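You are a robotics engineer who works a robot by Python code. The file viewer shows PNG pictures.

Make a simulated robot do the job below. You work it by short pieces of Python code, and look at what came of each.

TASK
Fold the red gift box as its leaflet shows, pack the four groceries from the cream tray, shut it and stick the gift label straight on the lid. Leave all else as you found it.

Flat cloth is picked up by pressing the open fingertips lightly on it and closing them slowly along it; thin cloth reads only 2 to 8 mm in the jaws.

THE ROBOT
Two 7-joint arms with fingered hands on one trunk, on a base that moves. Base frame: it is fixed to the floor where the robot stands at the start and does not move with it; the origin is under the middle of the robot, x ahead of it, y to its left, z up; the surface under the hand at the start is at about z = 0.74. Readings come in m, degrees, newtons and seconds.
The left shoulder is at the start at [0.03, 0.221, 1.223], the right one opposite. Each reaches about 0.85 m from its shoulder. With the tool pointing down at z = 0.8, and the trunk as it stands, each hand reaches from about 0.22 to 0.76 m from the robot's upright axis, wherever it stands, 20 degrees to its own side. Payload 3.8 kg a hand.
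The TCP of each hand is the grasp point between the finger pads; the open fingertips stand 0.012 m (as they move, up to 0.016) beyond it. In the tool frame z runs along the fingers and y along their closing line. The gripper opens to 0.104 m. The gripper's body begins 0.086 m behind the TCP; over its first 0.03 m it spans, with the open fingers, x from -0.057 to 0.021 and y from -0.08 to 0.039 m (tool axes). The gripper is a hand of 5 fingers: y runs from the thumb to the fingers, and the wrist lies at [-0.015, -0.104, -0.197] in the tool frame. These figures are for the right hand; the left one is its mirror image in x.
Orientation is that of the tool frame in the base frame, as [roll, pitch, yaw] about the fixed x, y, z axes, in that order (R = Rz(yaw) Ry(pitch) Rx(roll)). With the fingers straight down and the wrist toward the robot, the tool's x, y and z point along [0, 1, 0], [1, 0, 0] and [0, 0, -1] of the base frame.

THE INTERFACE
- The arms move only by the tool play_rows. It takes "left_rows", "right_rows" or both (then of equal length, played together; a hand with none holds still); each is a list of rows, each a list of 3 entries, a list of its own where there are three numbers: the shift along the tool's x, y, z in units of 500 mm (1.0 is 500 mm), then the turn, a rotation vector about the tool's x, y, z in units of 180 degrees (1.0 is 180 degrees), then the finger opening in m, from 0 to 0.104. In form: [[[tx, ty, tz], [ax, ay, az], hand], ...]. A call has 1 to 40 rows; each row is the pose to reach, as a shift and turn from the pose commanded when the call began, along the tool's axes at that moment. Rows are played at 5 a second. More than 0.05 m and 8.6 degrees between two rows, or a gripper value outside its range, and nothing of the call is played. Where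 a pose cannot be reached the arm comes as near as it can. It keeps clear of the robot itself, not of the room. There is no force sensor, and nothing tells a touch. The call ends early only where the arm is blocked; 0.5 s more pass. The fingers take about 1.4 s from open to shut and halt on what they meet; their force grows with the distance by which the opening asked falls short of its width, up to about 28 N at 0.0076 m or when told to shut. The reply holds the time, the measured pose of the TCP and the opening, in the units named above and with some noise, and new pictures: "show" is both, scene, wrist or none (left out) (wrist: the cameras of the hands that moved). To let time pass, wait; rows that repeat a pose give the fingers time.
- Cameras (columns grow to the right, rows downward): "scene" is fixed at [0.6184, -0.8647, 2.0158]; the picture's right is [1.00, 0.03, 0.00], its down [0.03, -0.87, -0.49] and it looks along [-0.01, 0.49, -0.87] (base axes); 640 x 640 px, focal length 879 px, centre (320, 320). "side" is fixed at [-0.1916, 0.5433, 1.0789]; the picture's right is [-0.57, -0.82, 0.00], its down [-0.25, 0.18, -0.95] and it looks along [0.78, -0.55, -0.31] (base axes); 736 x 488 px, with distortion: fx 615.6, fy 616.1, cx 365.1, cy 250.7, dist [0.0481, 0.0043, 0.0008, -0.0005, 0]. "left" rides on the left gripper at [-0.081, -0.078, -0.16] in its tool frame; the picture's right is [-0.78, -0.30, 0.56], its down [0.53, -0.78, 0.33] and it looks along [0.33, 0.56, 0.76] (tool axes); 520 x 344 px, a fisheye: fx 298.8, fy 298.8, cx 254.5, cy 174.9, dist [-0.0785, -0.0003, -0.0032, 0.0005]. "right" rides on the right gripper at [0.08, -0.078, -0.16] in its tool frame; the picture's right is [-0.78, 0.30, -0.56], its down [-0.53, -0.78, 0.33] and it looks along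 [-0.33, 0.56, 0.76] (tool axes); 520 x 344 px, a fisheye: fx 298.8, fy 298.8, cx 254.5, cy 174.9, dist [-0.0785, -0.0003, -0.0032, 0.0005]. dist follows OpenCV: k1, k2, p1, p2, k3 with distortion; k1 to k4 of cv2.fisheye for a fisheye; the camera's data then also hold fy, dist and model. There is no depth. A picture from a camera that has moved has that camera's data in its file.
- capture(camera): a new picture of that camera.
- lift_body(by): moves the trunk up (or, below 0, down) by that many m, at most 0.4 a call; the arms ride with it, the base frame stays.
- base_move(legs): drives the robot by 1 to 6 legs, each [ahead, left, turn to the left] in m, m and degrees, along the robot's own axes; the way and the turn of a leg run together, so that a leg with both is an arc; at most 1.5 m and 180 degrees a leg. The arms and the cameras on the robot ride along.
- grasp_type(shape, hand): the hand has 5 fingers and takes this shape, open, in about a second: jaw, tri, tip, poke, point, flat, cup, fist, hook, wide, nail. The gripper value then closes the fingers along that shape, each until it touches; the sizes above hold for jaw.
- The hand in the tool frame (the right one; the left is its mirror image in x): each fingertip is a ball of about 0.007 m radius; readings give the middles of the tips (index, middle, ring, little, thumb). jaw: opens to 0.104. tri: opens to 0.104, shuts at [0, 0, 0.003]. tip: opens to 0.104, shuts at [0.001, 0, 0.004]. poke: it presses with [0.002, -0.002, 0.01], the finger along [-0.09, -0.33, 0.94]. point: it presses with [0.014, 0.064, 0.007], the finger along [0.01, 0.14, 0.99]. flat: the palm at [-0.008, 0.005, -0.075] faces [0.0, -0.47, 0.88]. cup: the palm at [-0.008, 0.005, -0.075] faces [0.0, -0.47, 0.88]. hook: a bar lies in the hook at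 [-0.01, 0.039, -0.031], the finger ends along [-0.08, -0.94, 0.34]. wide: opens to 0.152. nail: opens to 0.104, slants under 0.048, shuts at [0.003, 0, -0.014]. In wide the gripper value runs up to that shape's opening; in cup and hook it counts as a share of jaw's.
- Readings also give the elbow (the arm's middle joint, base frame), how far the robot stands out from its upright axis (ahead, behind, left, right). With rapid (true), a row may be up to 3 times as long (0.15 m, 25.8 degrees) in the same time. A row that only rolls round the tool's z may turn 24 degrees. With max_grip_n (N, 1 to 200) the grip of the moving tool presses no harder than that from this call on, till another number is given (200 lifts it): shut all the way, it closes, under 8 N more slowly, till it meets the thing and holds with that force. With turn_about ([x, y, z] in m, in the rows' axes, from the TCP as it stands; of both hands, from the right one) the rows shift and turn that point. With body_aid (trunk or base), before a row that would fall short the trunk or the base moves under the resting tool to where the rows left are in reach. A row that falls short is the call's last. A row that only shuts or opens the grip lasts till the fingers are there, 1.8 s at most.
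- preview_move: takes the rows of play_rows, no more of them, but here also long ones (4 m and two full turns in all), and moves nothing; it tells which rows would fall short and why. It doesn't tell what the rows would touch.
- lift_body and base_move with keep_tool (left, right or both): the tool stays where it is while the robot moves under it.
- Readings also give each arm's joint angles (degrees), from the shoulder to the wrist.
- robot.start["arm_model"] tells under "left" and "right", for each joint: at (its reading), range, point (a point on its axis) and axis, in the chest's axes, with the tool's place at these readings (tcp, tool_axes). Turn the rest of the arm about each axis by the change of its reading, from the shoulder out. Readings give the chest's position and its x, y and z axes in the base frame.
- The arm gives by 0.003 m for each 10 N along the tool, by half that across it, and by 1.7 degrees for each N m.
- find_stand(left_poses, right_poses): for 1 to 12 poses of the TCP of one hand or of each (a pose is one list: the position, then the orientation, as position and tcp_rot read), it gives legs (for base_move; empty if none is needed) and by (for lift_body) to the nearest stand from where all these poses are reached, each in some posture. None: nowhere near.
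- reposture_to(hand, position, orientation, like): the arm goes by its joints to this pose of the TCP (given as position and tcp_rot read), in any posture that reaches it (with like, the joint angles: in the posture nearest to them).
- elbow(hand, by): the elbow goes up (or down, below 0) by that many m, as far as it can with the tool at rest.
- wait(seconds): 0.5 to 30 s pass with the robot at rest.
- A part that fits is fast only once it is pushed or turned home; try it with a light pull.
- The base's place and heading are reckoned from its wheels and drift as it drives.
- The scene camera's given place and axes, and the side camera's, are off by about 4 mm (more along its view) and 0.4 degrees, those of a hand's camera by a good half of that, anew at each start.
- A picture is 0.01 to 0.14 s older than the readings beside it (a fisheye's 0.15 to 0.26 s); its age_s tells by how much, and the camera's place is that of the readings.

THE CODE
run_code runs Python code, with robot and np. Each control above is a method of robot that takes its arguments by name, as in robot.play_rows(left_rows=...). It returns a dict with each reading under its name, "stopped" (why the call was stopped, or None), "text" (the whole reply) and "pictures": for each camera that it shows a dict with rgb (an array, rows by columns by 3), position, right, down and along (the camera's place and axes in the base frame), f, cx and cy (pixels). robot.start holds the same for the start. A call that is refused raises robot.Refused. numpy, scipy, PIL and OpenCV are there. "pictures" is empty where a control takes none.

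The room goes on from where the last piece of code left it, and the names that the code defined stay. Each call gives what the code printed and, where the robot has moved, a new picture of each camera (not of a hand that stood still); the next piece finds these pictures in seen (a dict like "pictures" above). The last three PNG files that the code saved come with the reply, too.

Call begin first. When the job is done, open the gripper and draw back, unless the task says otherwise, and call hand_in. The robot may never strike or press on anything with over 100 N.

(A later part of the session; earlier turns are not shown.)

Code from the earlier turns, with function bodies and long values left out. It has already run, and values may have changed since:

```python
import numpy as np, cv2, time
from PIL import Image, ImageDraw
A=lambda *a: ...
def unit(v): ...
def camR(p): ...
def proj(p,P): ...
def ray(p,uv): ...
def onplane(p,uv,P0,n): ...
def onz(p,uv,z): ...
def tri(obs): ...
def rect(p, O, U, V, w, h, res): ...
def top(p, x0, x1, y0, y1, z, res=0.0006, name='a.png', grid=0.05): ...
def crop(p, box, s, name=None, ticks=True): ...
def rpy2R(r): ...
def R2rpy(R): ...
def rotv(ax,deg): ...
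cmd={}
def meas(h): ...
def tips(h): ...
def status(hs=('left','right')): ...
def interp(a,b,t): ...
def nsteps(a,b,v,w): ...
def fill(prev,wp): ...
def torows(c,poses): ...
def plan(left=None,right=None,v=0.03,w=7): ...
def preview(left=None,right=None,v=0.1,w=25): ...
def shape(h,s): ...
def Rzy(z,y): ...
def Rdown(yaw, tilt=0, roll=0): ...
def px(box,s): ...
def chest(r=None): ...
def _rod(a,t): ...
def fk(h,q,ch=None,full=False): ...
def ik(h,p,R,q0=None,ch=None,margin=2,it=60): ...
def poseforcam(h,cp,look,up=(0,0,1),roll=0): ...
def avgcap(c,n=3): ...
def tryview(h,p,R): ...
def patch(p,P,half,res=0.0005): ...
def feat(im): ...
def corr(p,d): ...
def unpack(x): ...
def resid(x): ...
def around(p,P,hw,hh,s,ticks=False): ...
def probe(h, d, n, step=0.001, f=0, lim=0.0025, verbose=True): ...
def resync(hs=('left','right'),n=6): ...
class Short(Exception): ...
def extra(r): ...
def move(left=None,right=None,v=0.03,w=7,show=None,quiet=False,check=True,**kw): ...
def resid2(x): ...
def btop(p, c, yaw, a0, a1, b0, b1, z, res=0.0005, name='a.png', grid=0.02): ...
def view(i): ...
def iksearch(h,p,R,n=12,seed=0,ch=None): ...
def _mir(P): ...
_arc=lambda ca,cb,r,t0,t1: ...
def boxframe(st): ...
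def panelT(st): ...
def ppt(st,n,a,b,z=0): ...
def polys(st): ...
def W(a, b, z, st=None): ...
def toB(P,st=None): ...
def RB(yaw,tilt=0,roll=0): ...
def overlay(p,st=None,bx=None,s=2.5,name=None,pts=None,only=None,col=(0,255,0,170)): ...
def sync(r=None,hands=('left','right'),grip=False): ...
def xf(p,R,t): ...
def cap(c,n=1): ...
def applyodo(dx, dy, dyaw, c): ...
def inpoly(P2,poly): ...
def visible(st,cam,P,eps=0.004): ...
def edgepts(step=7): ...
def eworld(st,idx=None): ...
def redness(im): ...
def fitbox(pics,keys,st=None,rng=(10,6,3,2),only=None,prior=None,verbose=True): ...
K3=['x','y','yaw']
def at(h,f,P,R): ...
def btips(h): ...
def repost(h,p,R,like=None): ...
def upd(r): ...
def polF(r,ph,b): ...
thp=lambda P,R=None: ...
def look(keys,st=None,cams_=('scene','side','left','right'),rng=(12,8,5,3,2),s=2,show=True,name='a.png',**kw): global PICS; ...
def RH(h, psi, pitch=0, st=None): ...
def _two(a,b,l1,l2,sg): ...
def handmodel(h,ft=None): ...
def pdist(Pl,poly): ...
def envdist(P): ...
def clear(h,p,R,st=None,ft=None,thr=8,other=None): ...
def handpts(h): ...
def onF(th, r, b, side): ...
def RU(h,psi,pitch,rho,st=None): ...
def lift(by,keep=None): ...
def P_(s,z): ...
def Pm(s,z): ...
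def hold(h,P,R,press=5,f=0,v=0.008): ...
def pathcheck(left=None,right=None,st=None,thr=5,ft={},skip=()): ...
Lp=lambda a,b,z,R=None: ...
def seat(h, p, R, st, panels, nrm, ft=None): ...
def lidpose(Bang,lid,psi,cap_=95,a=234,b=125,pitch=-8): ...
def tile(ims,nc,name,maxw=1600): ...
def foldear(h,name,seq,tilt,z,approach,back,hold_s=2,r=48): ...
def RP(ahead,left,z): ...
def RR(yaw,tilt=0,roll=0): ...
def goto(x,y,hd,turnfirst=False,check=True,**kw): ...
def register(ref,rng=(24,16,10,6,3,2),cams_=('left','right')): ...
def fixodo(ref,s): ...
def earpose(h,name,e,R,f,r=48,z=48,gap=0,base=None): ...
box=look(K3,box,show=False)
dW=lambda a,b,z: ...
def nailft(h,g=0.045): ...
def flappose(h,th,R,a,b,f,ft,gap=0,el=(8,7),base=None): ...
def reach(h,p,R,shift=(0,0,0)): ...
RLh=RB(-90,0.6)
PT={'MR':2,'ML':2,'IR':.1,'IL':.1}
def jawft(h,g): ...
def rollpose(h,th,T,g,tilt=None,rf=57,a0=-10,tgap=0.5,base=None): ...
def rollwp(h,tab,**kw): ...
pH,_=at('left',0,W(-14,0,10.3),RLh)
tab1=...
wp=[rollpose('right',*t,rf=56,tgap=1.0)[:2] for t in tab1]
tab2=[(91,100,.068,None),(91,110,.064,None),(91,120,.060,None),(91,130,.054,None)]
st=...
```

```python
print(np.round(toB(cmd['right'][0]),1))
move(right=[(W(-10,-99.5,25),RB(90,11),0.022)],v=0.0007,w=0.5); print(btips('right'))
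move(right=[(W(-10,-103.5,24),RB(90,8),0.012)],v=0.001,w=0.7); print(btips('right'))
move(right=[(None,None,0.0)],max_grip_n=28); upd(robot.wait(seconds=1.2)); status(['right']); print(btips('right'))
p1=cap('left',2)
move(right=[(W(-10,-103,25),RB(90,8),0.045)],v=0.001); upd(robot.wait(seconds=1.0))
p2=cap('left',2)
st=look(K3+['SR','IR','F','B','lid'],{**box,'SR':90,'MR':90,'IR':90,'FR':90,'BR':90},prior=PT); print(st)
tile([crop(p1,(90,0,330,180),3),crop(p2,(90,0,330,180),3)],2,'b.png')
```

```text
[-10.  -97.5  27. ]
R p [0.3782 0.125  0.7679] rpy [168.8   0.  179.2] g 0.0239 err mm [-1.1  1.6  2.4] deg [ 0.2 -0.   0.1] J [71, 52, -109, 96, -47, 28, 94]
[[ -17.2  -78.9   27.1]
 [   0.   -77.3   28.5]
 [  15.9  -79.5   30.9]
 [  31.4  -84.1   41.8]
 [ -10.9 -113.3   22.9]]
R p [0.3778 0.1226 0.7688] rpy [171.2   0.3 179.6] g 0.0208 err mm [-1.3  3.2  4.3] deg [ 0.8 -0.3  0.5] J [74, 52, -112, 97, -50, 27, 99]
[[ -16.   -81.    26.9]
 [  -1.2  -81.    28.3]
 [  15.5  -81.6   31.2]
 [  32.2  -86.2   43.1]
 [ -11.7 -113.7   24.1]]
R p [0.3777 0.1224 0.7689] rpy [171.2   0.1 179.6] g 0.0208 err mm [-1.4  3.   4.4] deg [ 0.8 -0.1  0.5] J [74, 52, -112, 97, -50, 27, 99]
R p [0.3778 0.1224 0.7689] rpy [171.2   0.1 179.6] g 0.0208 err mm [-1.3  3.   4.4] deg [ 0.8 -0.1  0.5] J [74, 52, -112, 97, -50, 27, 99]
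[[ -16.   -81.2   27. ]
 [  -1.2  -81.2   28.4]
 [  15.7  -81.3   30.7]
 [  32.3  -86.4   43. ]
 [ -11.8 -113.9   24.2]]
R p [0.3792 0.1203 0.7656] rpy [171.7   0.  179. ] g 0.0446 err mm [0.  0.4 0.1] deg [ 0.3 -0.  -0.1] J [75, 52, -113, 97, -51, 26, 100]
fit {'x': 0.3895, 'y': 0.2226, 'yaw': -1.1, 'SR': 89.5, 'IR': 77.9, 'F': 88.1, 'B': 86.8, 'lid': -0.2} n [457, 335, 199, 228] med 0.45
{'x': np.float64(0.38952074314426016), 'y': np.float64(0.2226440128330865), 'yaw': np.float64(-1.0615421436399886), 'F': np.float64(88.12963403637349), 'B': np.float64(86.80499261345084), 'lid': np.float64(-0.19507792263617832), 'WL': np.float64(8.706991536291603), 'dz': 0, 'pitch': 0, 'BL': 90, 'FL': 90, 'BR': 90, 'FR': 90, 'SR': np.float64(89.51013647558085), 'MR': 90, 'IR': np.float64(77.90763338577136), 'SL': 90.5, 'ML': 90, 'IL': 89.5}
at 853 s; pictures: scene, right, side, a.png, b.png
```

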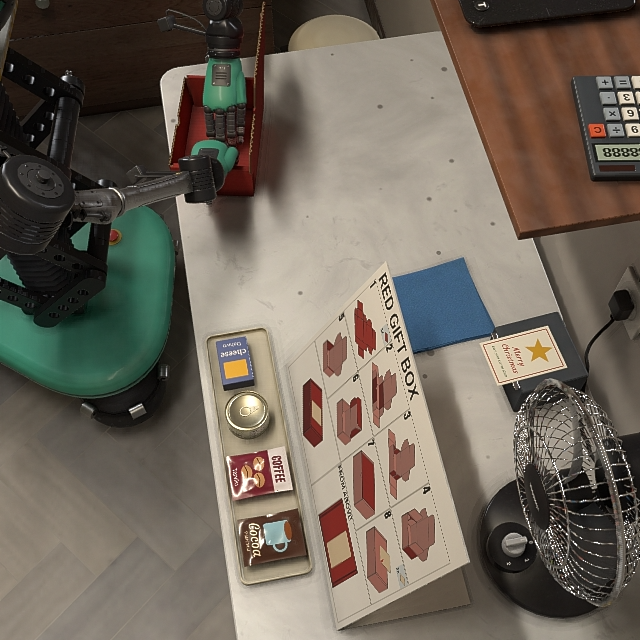

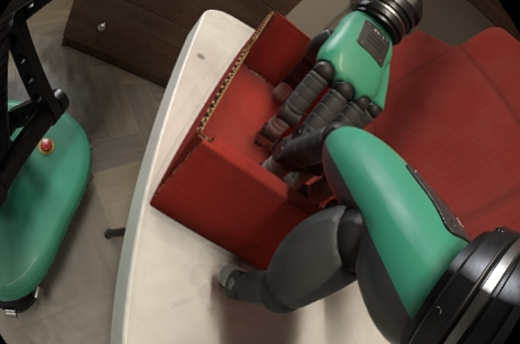

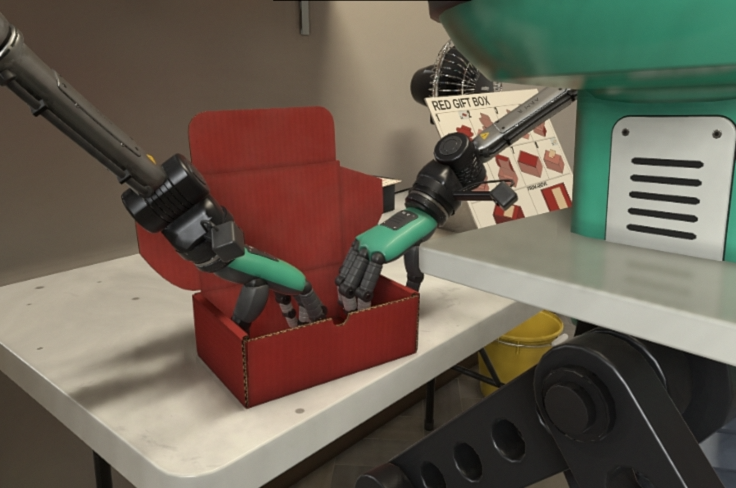

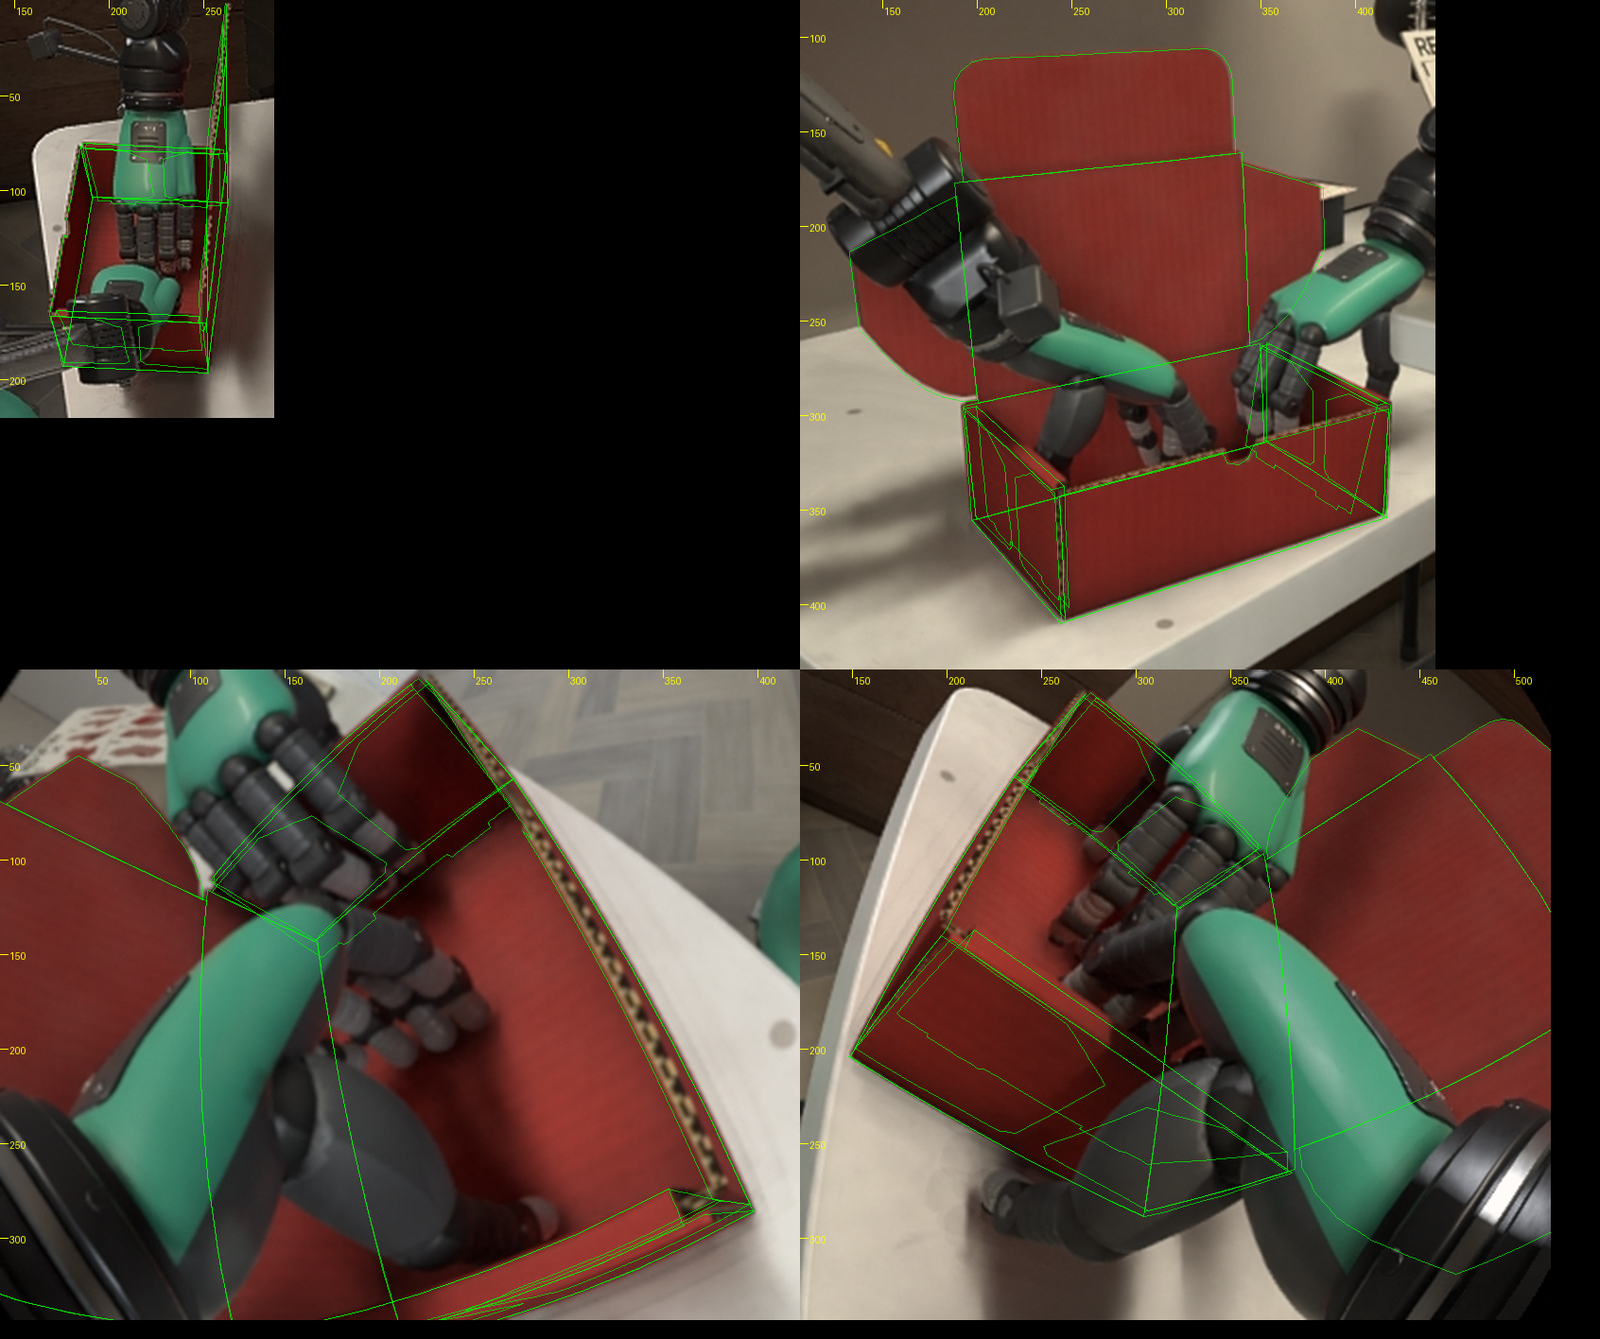

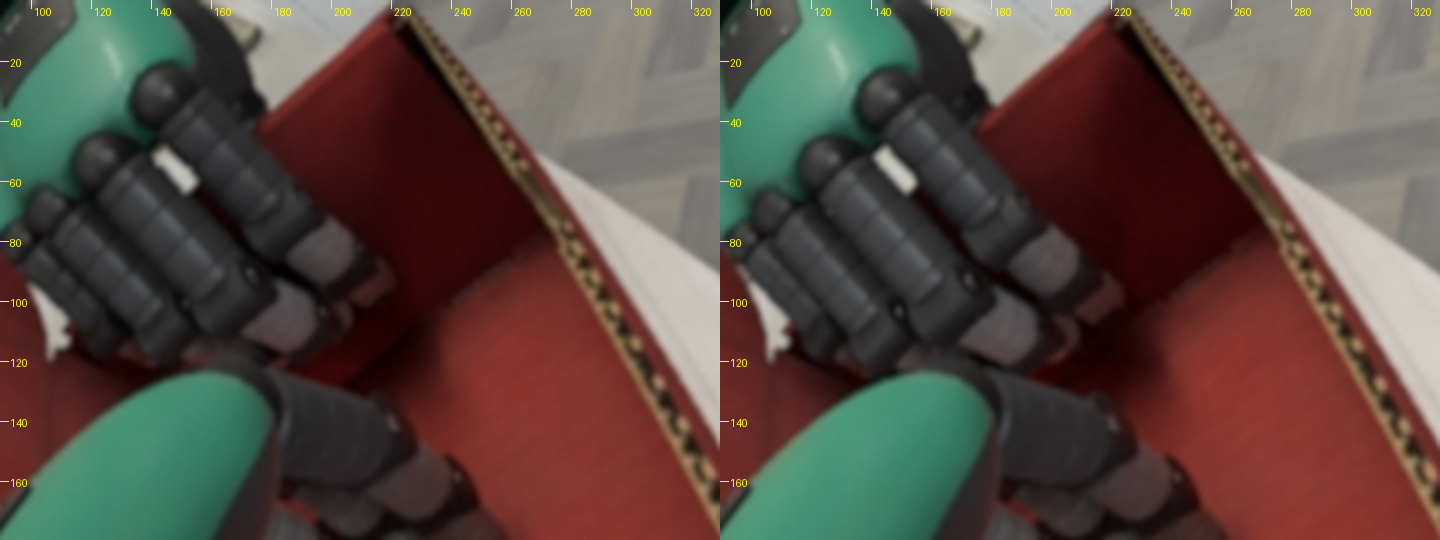

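```python
box.update(x=0.3898,y=0.2226,yaw=-1.05)
R=RB(90,2)
move(right=[(W(-10,-99,17),R,0.045)],v=0.002,w=1.5)
print(btips('right'))
move(right=[(W(-10,-99,17),R,0.026)]); print(btips('right'))
for z,b,g in ((18.5,-100,0.018),(20,-102,0.010),(21.5,-103.5,0.0)):
    move(right=[(W(-10,b,z),R,g)],v=0.001,max_grip_n=28); print(btips('right')[[0,1,4]])
upd(robot.wait(seconds=1.0)); status(['right'])
p1=cap('left',2); crop(p1,(90,0,330,180),3,'b.png')
```

```text
R p [0.3774 0.1241 0.7585] rpy [177.7   0.1 178.8] g 0.045 err mm [-0.5  0.3  1. ] deg [ 0.3 -0.1 -0.1] J [82, 47, -122, 98, -59, 22, 113]
[[ -16.9  -70.5   16. ]
 [   0.9  -69.5   15.2]
 [  17.3  -69.1   19. ]
 [  33.2  -67.1   30.8]
 [ -10.5 -128.1   14.3]]
R p [0.3775 0.1243 0.759 ] rpy [177.7   0.1 178.8] g 0.0268 err mm [-0.4  0.5  1.5] deg [ 0.3 -0.1 -0.1] J [82, 47, -122, 98, -59, 23, 113]
[[ -16.3  -78.7   15.2]
 [   0.4  -77.2   15.9]
 [  18.3  -78.2   18.6]
 [  31.6  -77.8   31.7]
 [ -10.9 -117.3   16.6]]
R p [0.3772 0.1221 0.7583] rpy [177.7   0.  178.9] g 0.0191 err mm [-0.7 -0.7 -0.7] deg [ 0.3 -0.  -0. ] J [82, 47, -122, 98, -59, 23, 113]
[[ -16.3  -85.8   15.6]
 [   0.2  -84.7   15.8]
 [ -11.4 -114.4   15.1]]
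R p [0.3787 0.1192 0.7593] rpy [177.8   0.  178.8] g 0.0117 err mm [ 0.8 -1.6 -1.2] deg [ 0.2 -0.  -0.1] J [82, 47, -122, 98, -59, 23, 112]
[[ -15.5  -93.8   15.6]
 [   1.   -92.9   17.2]
 [ -10.5 -111.    16.9]]
R p [0.3778 0.1188 0.7616] rpy [177.8  -0.1 179.2] g 0.0088 err mm [-0.1 -0.5 -0.4] deg [0.2 0.1 0.3] J [83, 48, -122, 98, -59, 23, 112]
[[ -17.5  -93.5   18.1]
 [   0.4  -94.    18.3]
 [ -11.4 -111.4   19.2]]
R p [0.3776 0.1188 0.7616] rpy [177.9  -0.1 179.2] g 0.0086 err mm [-0.3 -0.5 -0.4] deg [0.1 0.1 0.3] J [83, 48, -122, 98, -59, 23, 112]
at 861 s; pictures: scene, right, side, b.png
```

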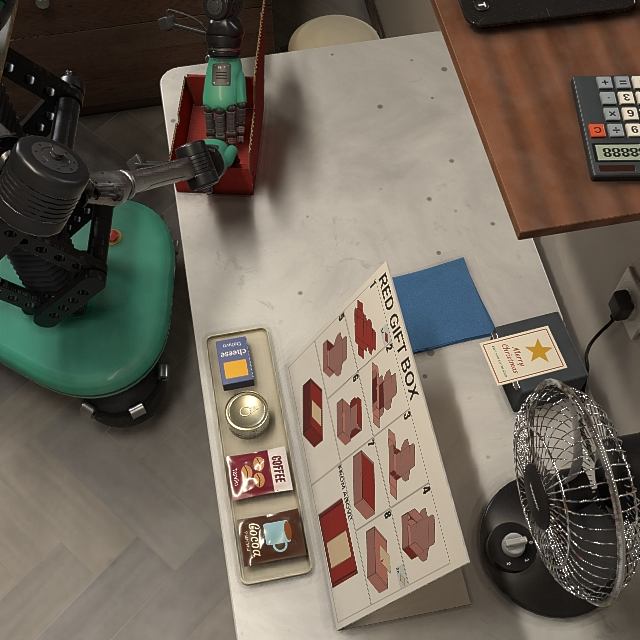

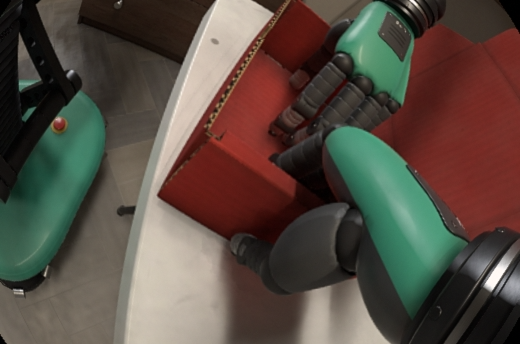

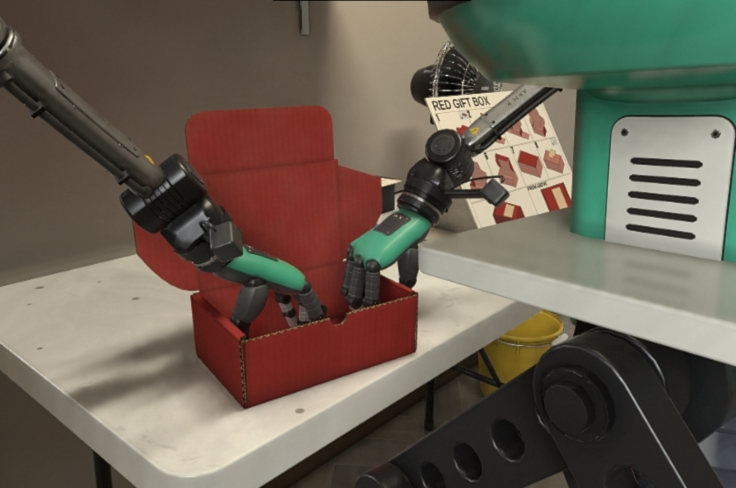

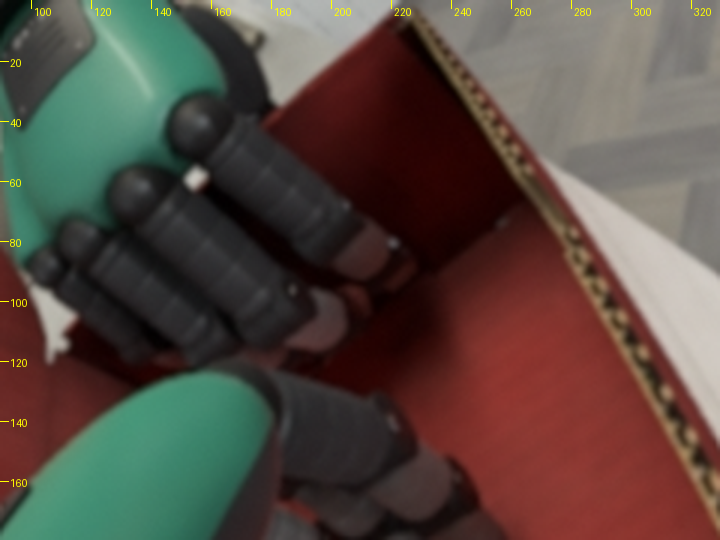

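```python
move(right=[(W(-10,-103,22),RB(90,2),0.045)],v=0.001); upd(robot.wait(seconds=0.8))
move(right=[(W(-10,-103,120),RB(90,2))],v=0.015)
move(left=[(cmd['left'][0]+dW(0,-3,12),),(W(-8,35,120),RB(-90,0))],v=0.012)
move(left=[(W(-10,130,140),RB(-90,5))],right=[(W(-10,-130,140),RB(90,5))])
box.update(SR=90,MR=90,IR=90,FR=90,BR=90)
st=look(K3+['SR','IR','SL','IL','F','B','lid'],box,prior=PT); print(st)
pl,pr=cap('left',4),cap('right',4)
def gam(im,g=0.55): return Image.fromarray((255*(np.asarray(im)[...,:3]/255.)**g).astype(np.uint8))
def zoom(p,P,r=70,s=5):
    u,v=proj(p,A(P)[None])[0]; return crop(p,(int(u-r),int(v-r*0.75),int(u+r),int(v+r*0.75)),s)
tile([gam(zoom(pl,W(0,-102,15))),gam(zoom(pr,W(0,102,15)))],2,'b.png')
```

```text
R p [0.3783 0.1194 0.7638] rpy [177.8   0.1 179. ] g 0.0448 err mm [ 0.4 -0.4  1.3] deg [ 0.2 -0.1  0.1] J [83, 48, -122, 99, -59, 23, 113]
R p [0.3766 0.1182 0.8616] rpy [177.8   0.1 179. ] g 0.0452 err mm [-1.3 -1.6  1.1] deg [ 0.2 -0.1  0.1] J [100, 54, -125, 112, -62, 29, 125]
L p [0.3815 0.2584 0.8598] rpy [-180.    -0.2   -0.9] g 0.0648 err mm [-0.9  0.7 -0.7] deg [-0.  -0.2  0.2] J [107, 33, -134, 105, -46, 24, 119]
L p [0.3813 0.3525 0.8807] rpy [174.8   0.   -1. ] g 0.0648 err mm [-0.9 -0.2  0.2] deg [-0.2  0.   0.1] J [105, 55, -129, 106, -42, 37, 101]
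R p [0.3777 0.0924 0.8815] rpy [174.7   0.1 179. ] g 0.0452 err mm [ 0.3 -0.4  1. ] deg [ 0.3 -0.1  0.1] J [99, 62, -122, 113, -57, 34, 116]
fit {'x': 0.3912, 'y': 0.2245, 'yaw': -1.4, 'SR': 89.6, 'IR': 86.4, 'SL': 86.6, 'IL': 89.9, 'F': 85.9, 'B': 91.3, 'lid': -7.3} n [507, 341, 303, 333] med 0.52
{'x': np.float64(0.391200161084475), 'y': np.float64(0.22448237229734994), 'yaw': np.float64(-1.4275638831424378), 'F': np.float64(85.8790956788345), 'B': np.float64(91.26120996823705), 'lid': np.float64(-7.346406499034061), 'WL': np.float64(8.706991536291603), 'dz': 0, 'pitch': 0, 'BL': 90, 'FL': 90, 'BR': 90, 'FR': 90, 'SR': np.float64(89.58766267978095), 'MR': 90, 'IR': np.float64(86.41222107944073), 'SL': np.float64(86.57240278900538), 'ML': 90, 'IL': np.float64(89.87013706258377)}
at 869 s; pictures: scene, right, left, side, a.png, b.png
```

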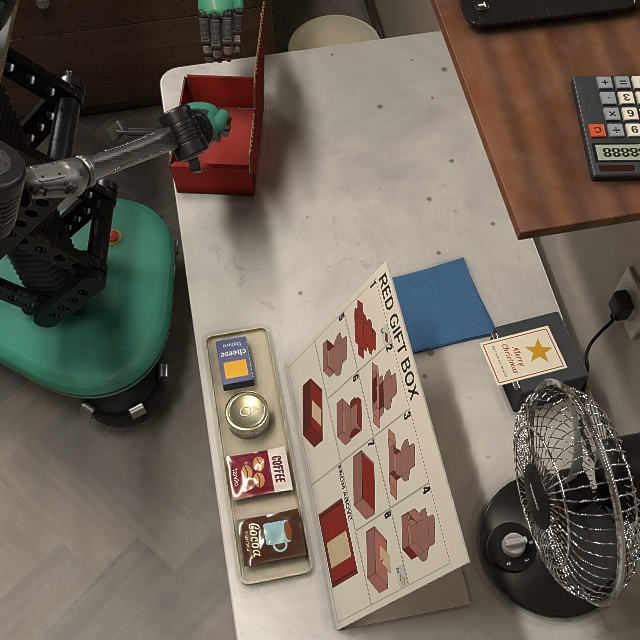

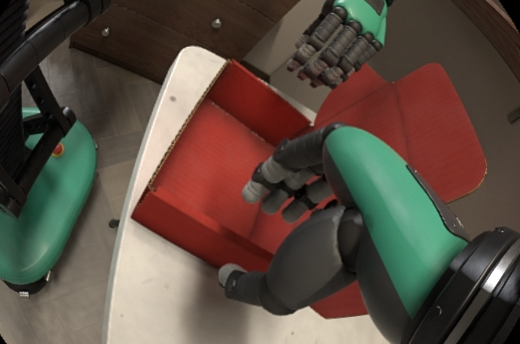

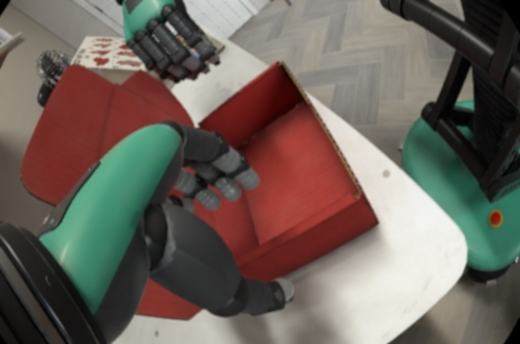

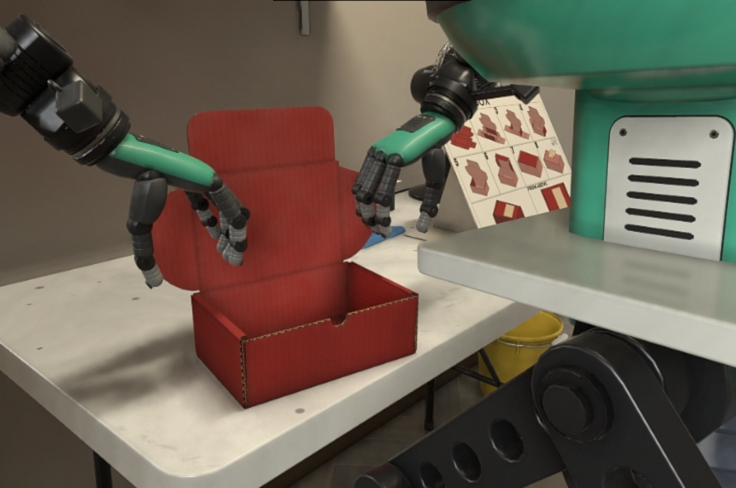

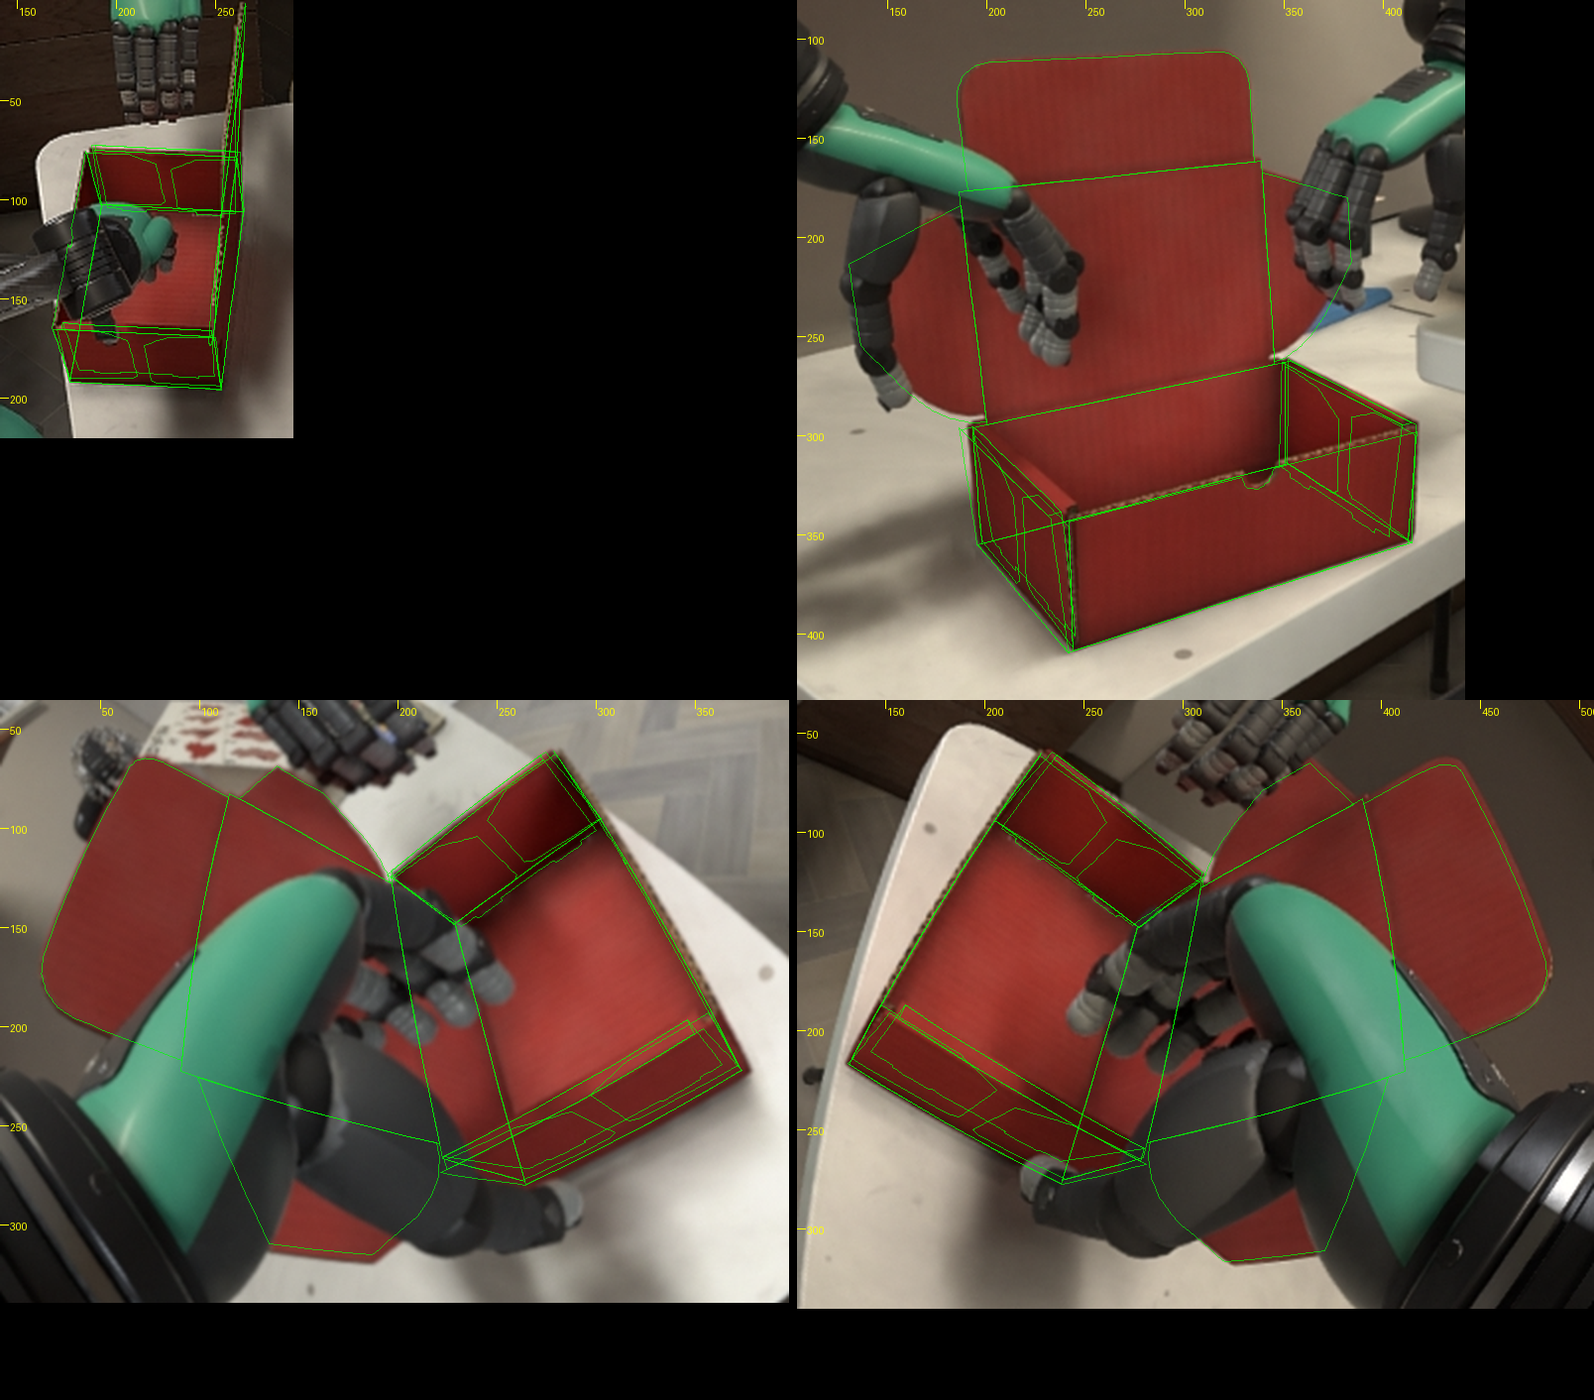

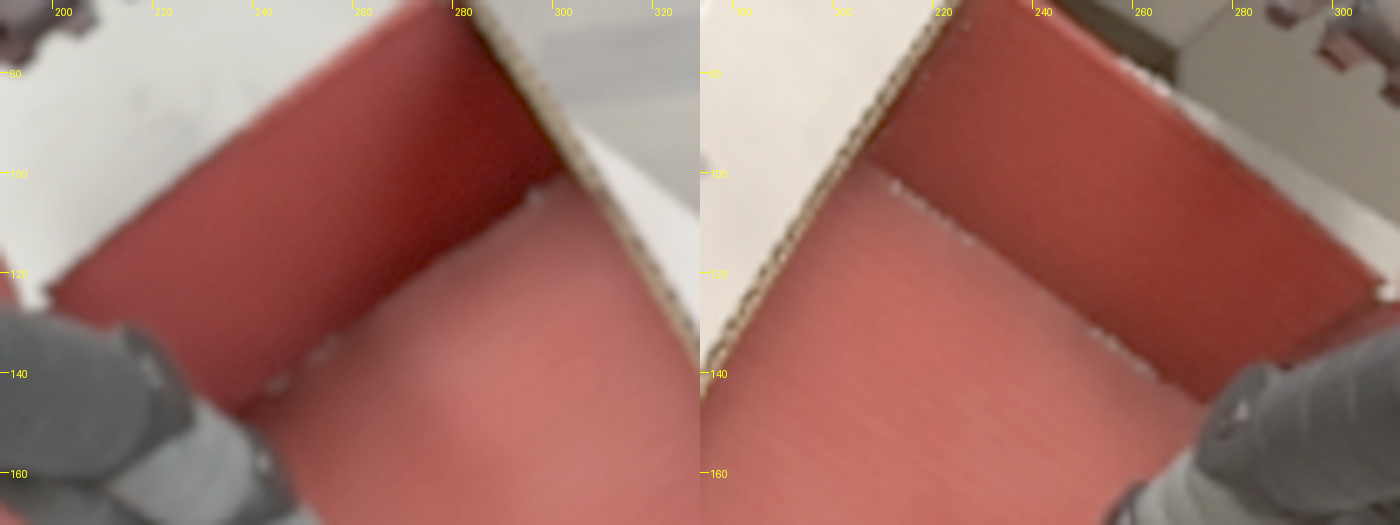

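```python
box.update(x=0.3903,y=0.2238,yaw=-1.1,SL=90,IL=90,SR=90,IR=90,F=87.5,B=88,lid=-3)
RpL,RpR=RB(-90,2),RB(90,2)
L=[(W(-10,105,130),RpL,0.045),(W(-10,105,19),RpL)]; Rw=[(W(-10,-105,130),RpR,0.045),(W(-10,-105,19),RpR)]
pathcheck(left=L,right=Rw)
move(left=L,right=Rw,v=0.015)
move(left=[(None,None,0.0)],right=[(None,None,0.0)],max_grip_n=28); upd(robot.wait(seconds=0.8)); status()
new=dict(box,x=0.452,y=0.175,yaw=4.0)
def carry(p,R,old,new,dz=0):
    Rz=rotv([0,0,1],new['yaw']-old['yaw']+1e-9)
    return Rz@(p-A(old['x'],old['y'],0))+A(new['x'],new['y'],dz),Rz@R
cl,cr=list(cmd['left']),list(cmd['right'])
L=[carry(*cl[:2],box,box,0.004),carry(*cl[:2],box,new,0.004),carry(*cl[:2],box,new,0.0)]
Rw=[carry(*cr[:2],box,box,0.004),carry(*cr[:2],box,new,0.004),carry(*cr[:2],box,new,0.0)]
move(left=L,right=Rw,v=0.006,w=1)
move(left=[(None,None,0.045)],right=[(None,None,0.045)])
box.update(new)
move(left=[(W(-10,105,125),RB(-90,2)),(W(-20,150,150),RB(-90,5))],right=[(W(-10,-105,125),RB(90,2)),(W(-20,-150,150),RB(90,5))],v=0.015)
st=look(K3+['F','B','lid'],box); print(st)
```

```text
check left {}
check right {}
L p [0.3827 0.328  0.76  ] rpy [177.8   0.2  -1.2] g 0.045 err mm [ 0.4 -1.   0.5] deg [-0.2  0.2 -0.1] J [85, 43, -124, 92, -47, 29, 98]
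R p [0.3784 0.1182 0.7605] rpy [177.9   0.1 178.8] g 0.0452 err mm [ 0.1 -0.8  1. ] deg [ 0.1 -0.1 -0.1] J [83, 48, -122, 99, -60, 23, 113]
L p [0.383  0.3288 0.7593] rpy [177.8   0.1  -1.3] g 0.0039 err mm [ 0.7 -0.2 -0.2] deg [-0.2  0.1 -0.2] J [85, 43, -124, 92, -47, 29, 98]
R p [0.3782 0.1208 0.7605] rpy [177.8   0.1 179.6] g 0.0025 err mm [-0.1  1.8  1. ] deg [ 0.2 -0.1  0.7] J [83, 48, -121, 99, -60, 24, 113]
L p [0.382  0.3274 0.7588] rpy [178.    0.1  -1.6] g 0.0042 err mm [-0.3 -1.6 -0.7] deg [ 0.   0.1 -0.5] J [85, 43, -124, 92, -47, 29, 98]
R p [0.3782 0.1207 0.7606] rpy [177.8   0.2 179.6] g 0.0023 err mm [-0.1  1.7  1.1] deg [ 0.2 -0.2  0.7] J [83, 48, -122, 99, -60, 24, 113]
L p [0.4334 0.2775 0.7586] rpy [178.1   0.1   3.1] g 0.0036 err mm [-1.3 -1.6 -0.9] deg [ 0.1  0.1 -0.9] J [83, 32, -121, 81, -45, 28, 105]
R p [0.4482 0.0697 0.7607] rpy [ 178.    -0.2 -175.8] g 0.0023 err mm [-1.1  0.1  1.2] deg [-0.   0.2  0.2] J [76, 46, -110, 79, -48, 42, 92]
L p [0.4348 0.2795 0.7592] rpy [178.1   0.1   3.8] g 0.0441 err mm [ 0.1  0.4 -0.3] deg [ 0.1  0.1 -0.2] J [84, 32, -122, 82, -45, 28, 105]
R p [0.4494 0.0681 0.7604] rpy [ 177.9   -0.2 -175.8] g 0.0447 err mm [ 0.  -1.5  0.9] deg [0.1 0.2 0.2] J [76, 46, -110, 79, -48, 42, 92]
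L p [0.4214 0.3234 0.8894] rpy [174.8  -0.1   3.9] g 0.0447 err mm [-0.2  0.1 -1.1] deg [-0.2 -0.1 -0.1] J [102, 49, -124, 101, -45, 35, 110]
R p [0.4418 0.0237 0.891 ] rpy [ 174.8    0.1 -175.9] g 0.045 err mm [-0.7 -0.3  0.5] deg [ 0.2 -0.1  0.1] J [91, 62, -109, 94, -48, 53, 98]
fit {'x': 0.4511, 'y': 0.1743, 'yaw': 4.2, 'F': 87.5, 'B': 88.8, 'lid': -3.5} n [467, 351, 321, 314] med 0.50
{'x': np.float64(0.4511359571969353), 'y': np.float64(0.17428762742655884), 'yaw': np.float64(4.201140851367638), 'F': np.float64(87.52189282559945), 'B': np.float64(88.84794344757337), 'lid': np.float64(-3.469033698718795), 'WL': np.float64(8.706991536291603), 'dz': 0, 'pitch': 0, 'BL': 90, 'FL': 90, 'BR': 90, 'FR': 90, 'SR': 90, 'MR': 90, 'IR': 90, 'SL': 90, 'ML': 90, 'IL': 90}
at 884 s; pictures: scene, right, left, side, a.png
```

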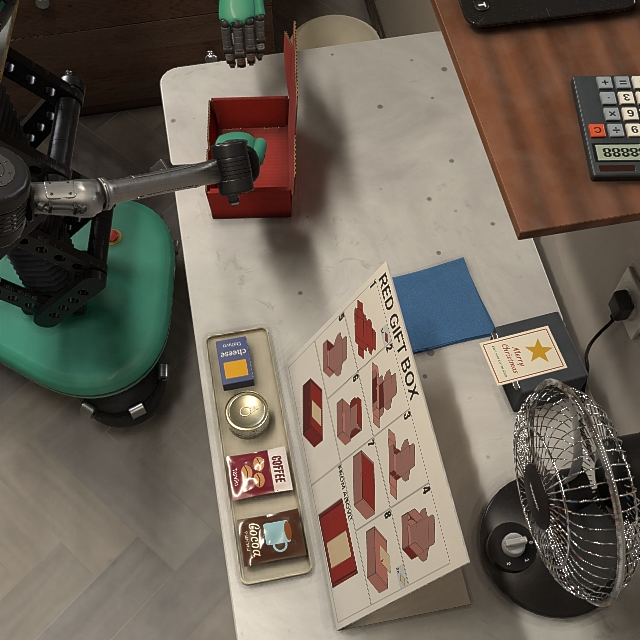

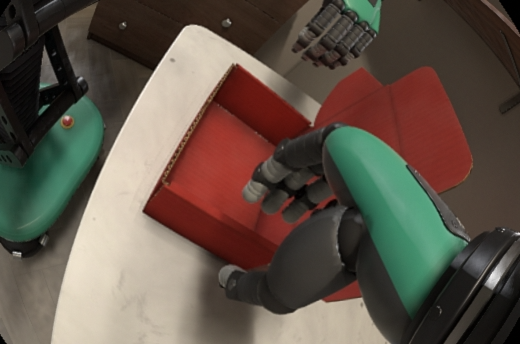

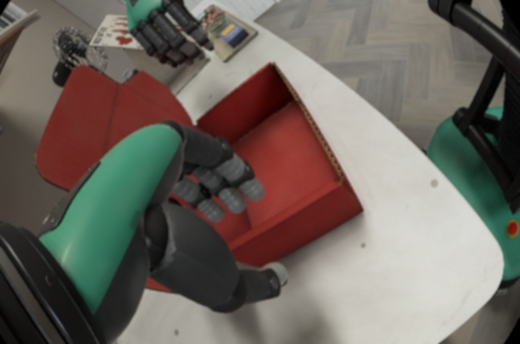

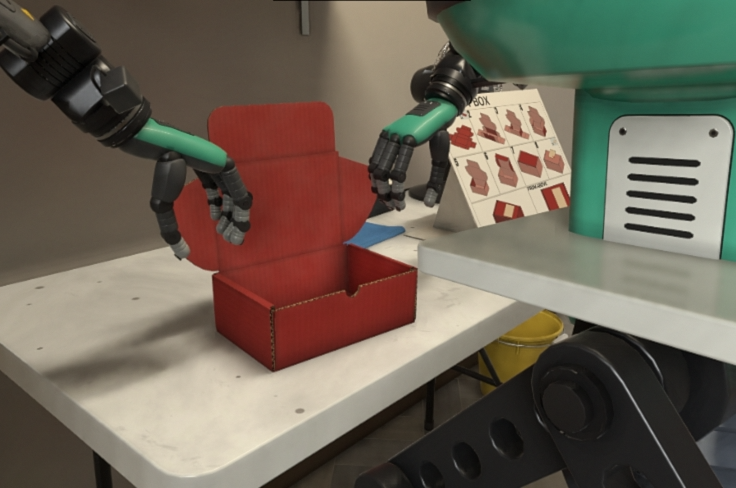

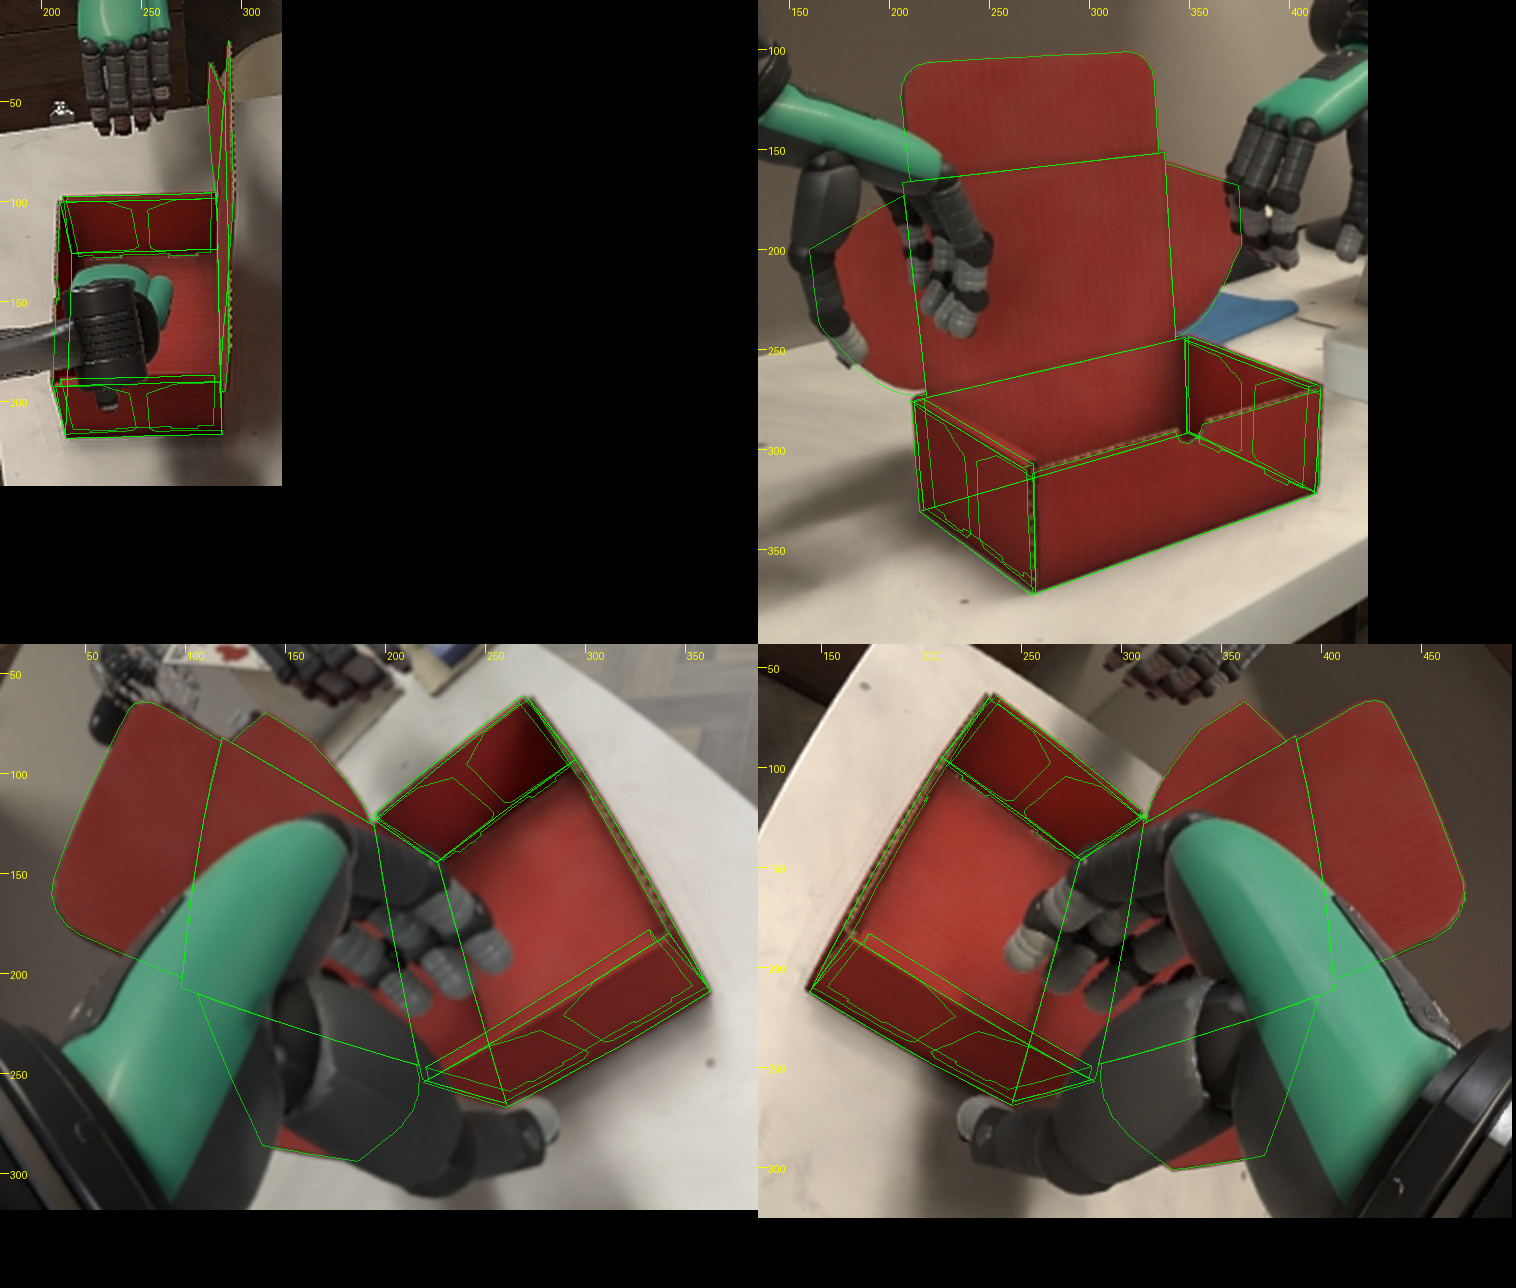

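```python
box.update(st)
pl,pr=cap('left',5),cap('right',5)
ps=cap('scene',4); pd_=cap('side',3)
tile([gam(zoom(pl,W(0,-102,30))),gam(zoom(pr,W(0,102,30))),gam(zoom(ps,W(0,102,30),r=50,s=7)),gam(zoom(pd_,W(0,0,40),r=117,s=3))],2,'b.png')
```

```text
at 884 s; pictures: b.png
```

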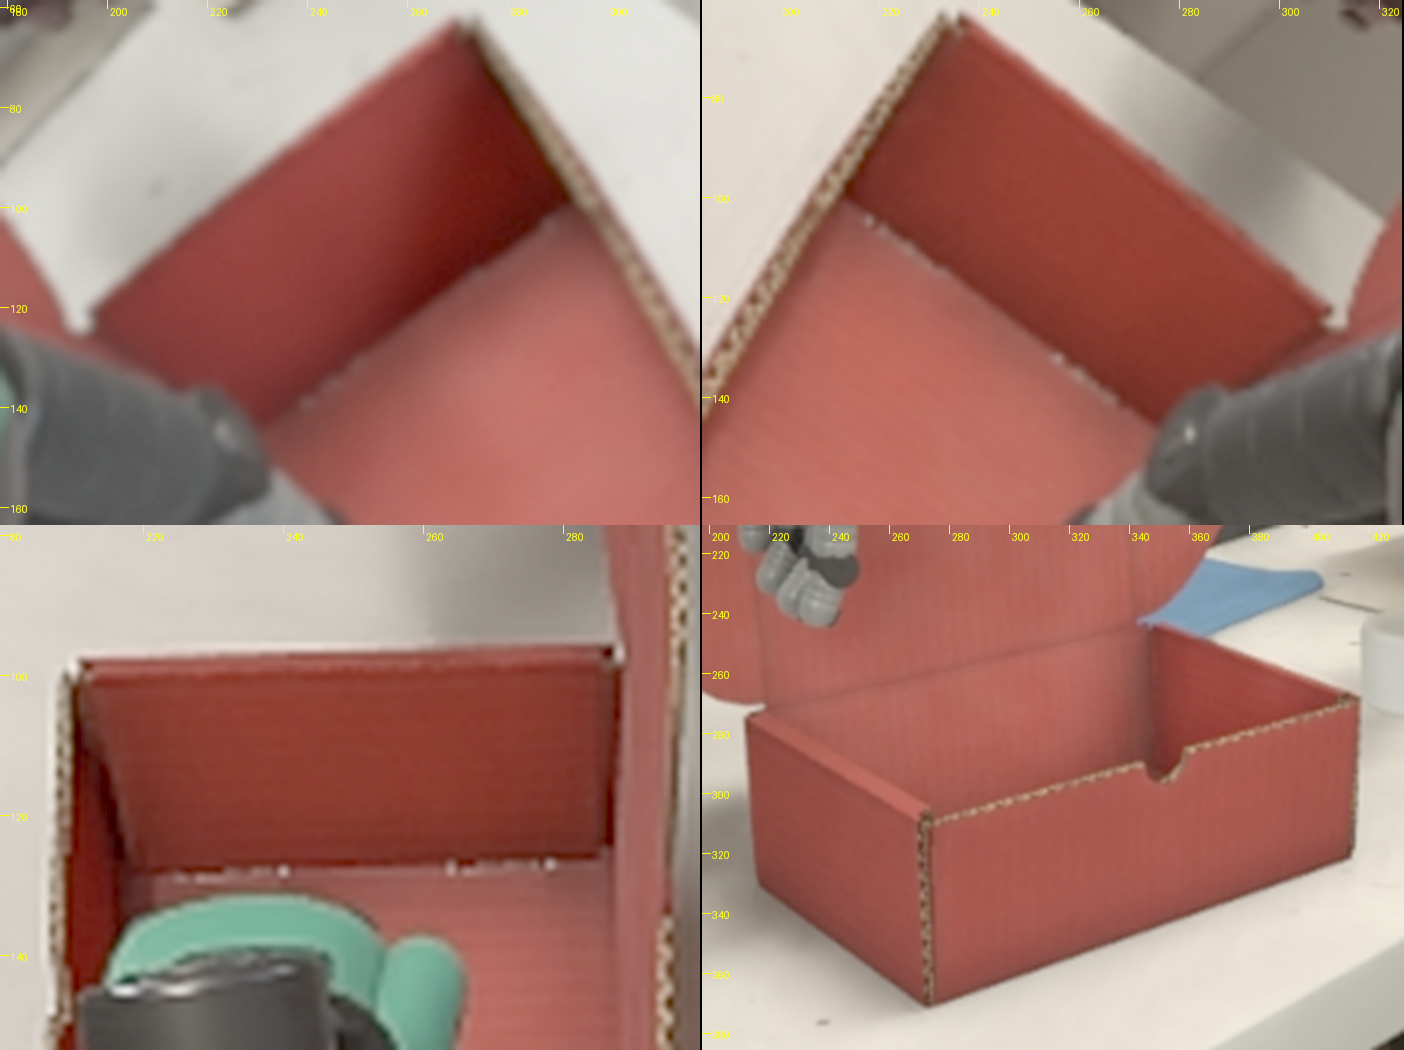

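```python
move(left=[(W(-70,200,220),RB(-70,15))],right=[(W(-70,-200,220),RB(70,15))])
move(left=[(W(-70,220,230),RB(-45,15))],right=[(W(-70,-220,230),RB(45,15))])
for h,s in (('left',-1),('right',1)):
    print(h,[np.round(q).astype(int).tolist() for q in iksearch(h,W(-70,-s*220,230),RB(s*10,0),n=8)])
```

```text
L p [0.3662 0.3696 0.9599] rpy [165.2   0.1  24. ] g 0.0449 err mm [-0.4  1.  -0.6] deg [ 0.1  0.2 -0.2] J [113, 79, -128, 127, -62, 28, 134]
R p [ 0.3951 -0.0308  0.9614] rpy [165.1  -0.1 164.1] g 0.045 err mm [-0.9 -0.5  0.9] deg [-0.1  0.1 -0.1] J [94, 89, -106, 113, -45, 47, 107]
L p [0.3649 0.3869 0.9709] rpy [164.8   0.4  49.2] g 0.0449 err mm [-0.3 -1.6  0.4] deg [-0.4  0.1  0. ] J [-9, 48, 4, 139, -120, 61, 172]
R p [ 0.3981 -0.0514  0.9712] rpy [164.9  -0.2 139.1] g 0.045 err mm [ 0.7 -1.2  0.7] deg [ 0.2  0.1 -0.1] J [92, 100, -104, 126, -67, 30, 139]
left []
right [[-64, 86, 57, 136, 58, -53, 41], [73, 93, -80, 137, -122, 51, -138], [-1, 34, 12, 136, 40, -92, 7], [18, -21, 27, 136, -1, -110, -42]]
at 890 s; pictures: scene, right, left, side
```

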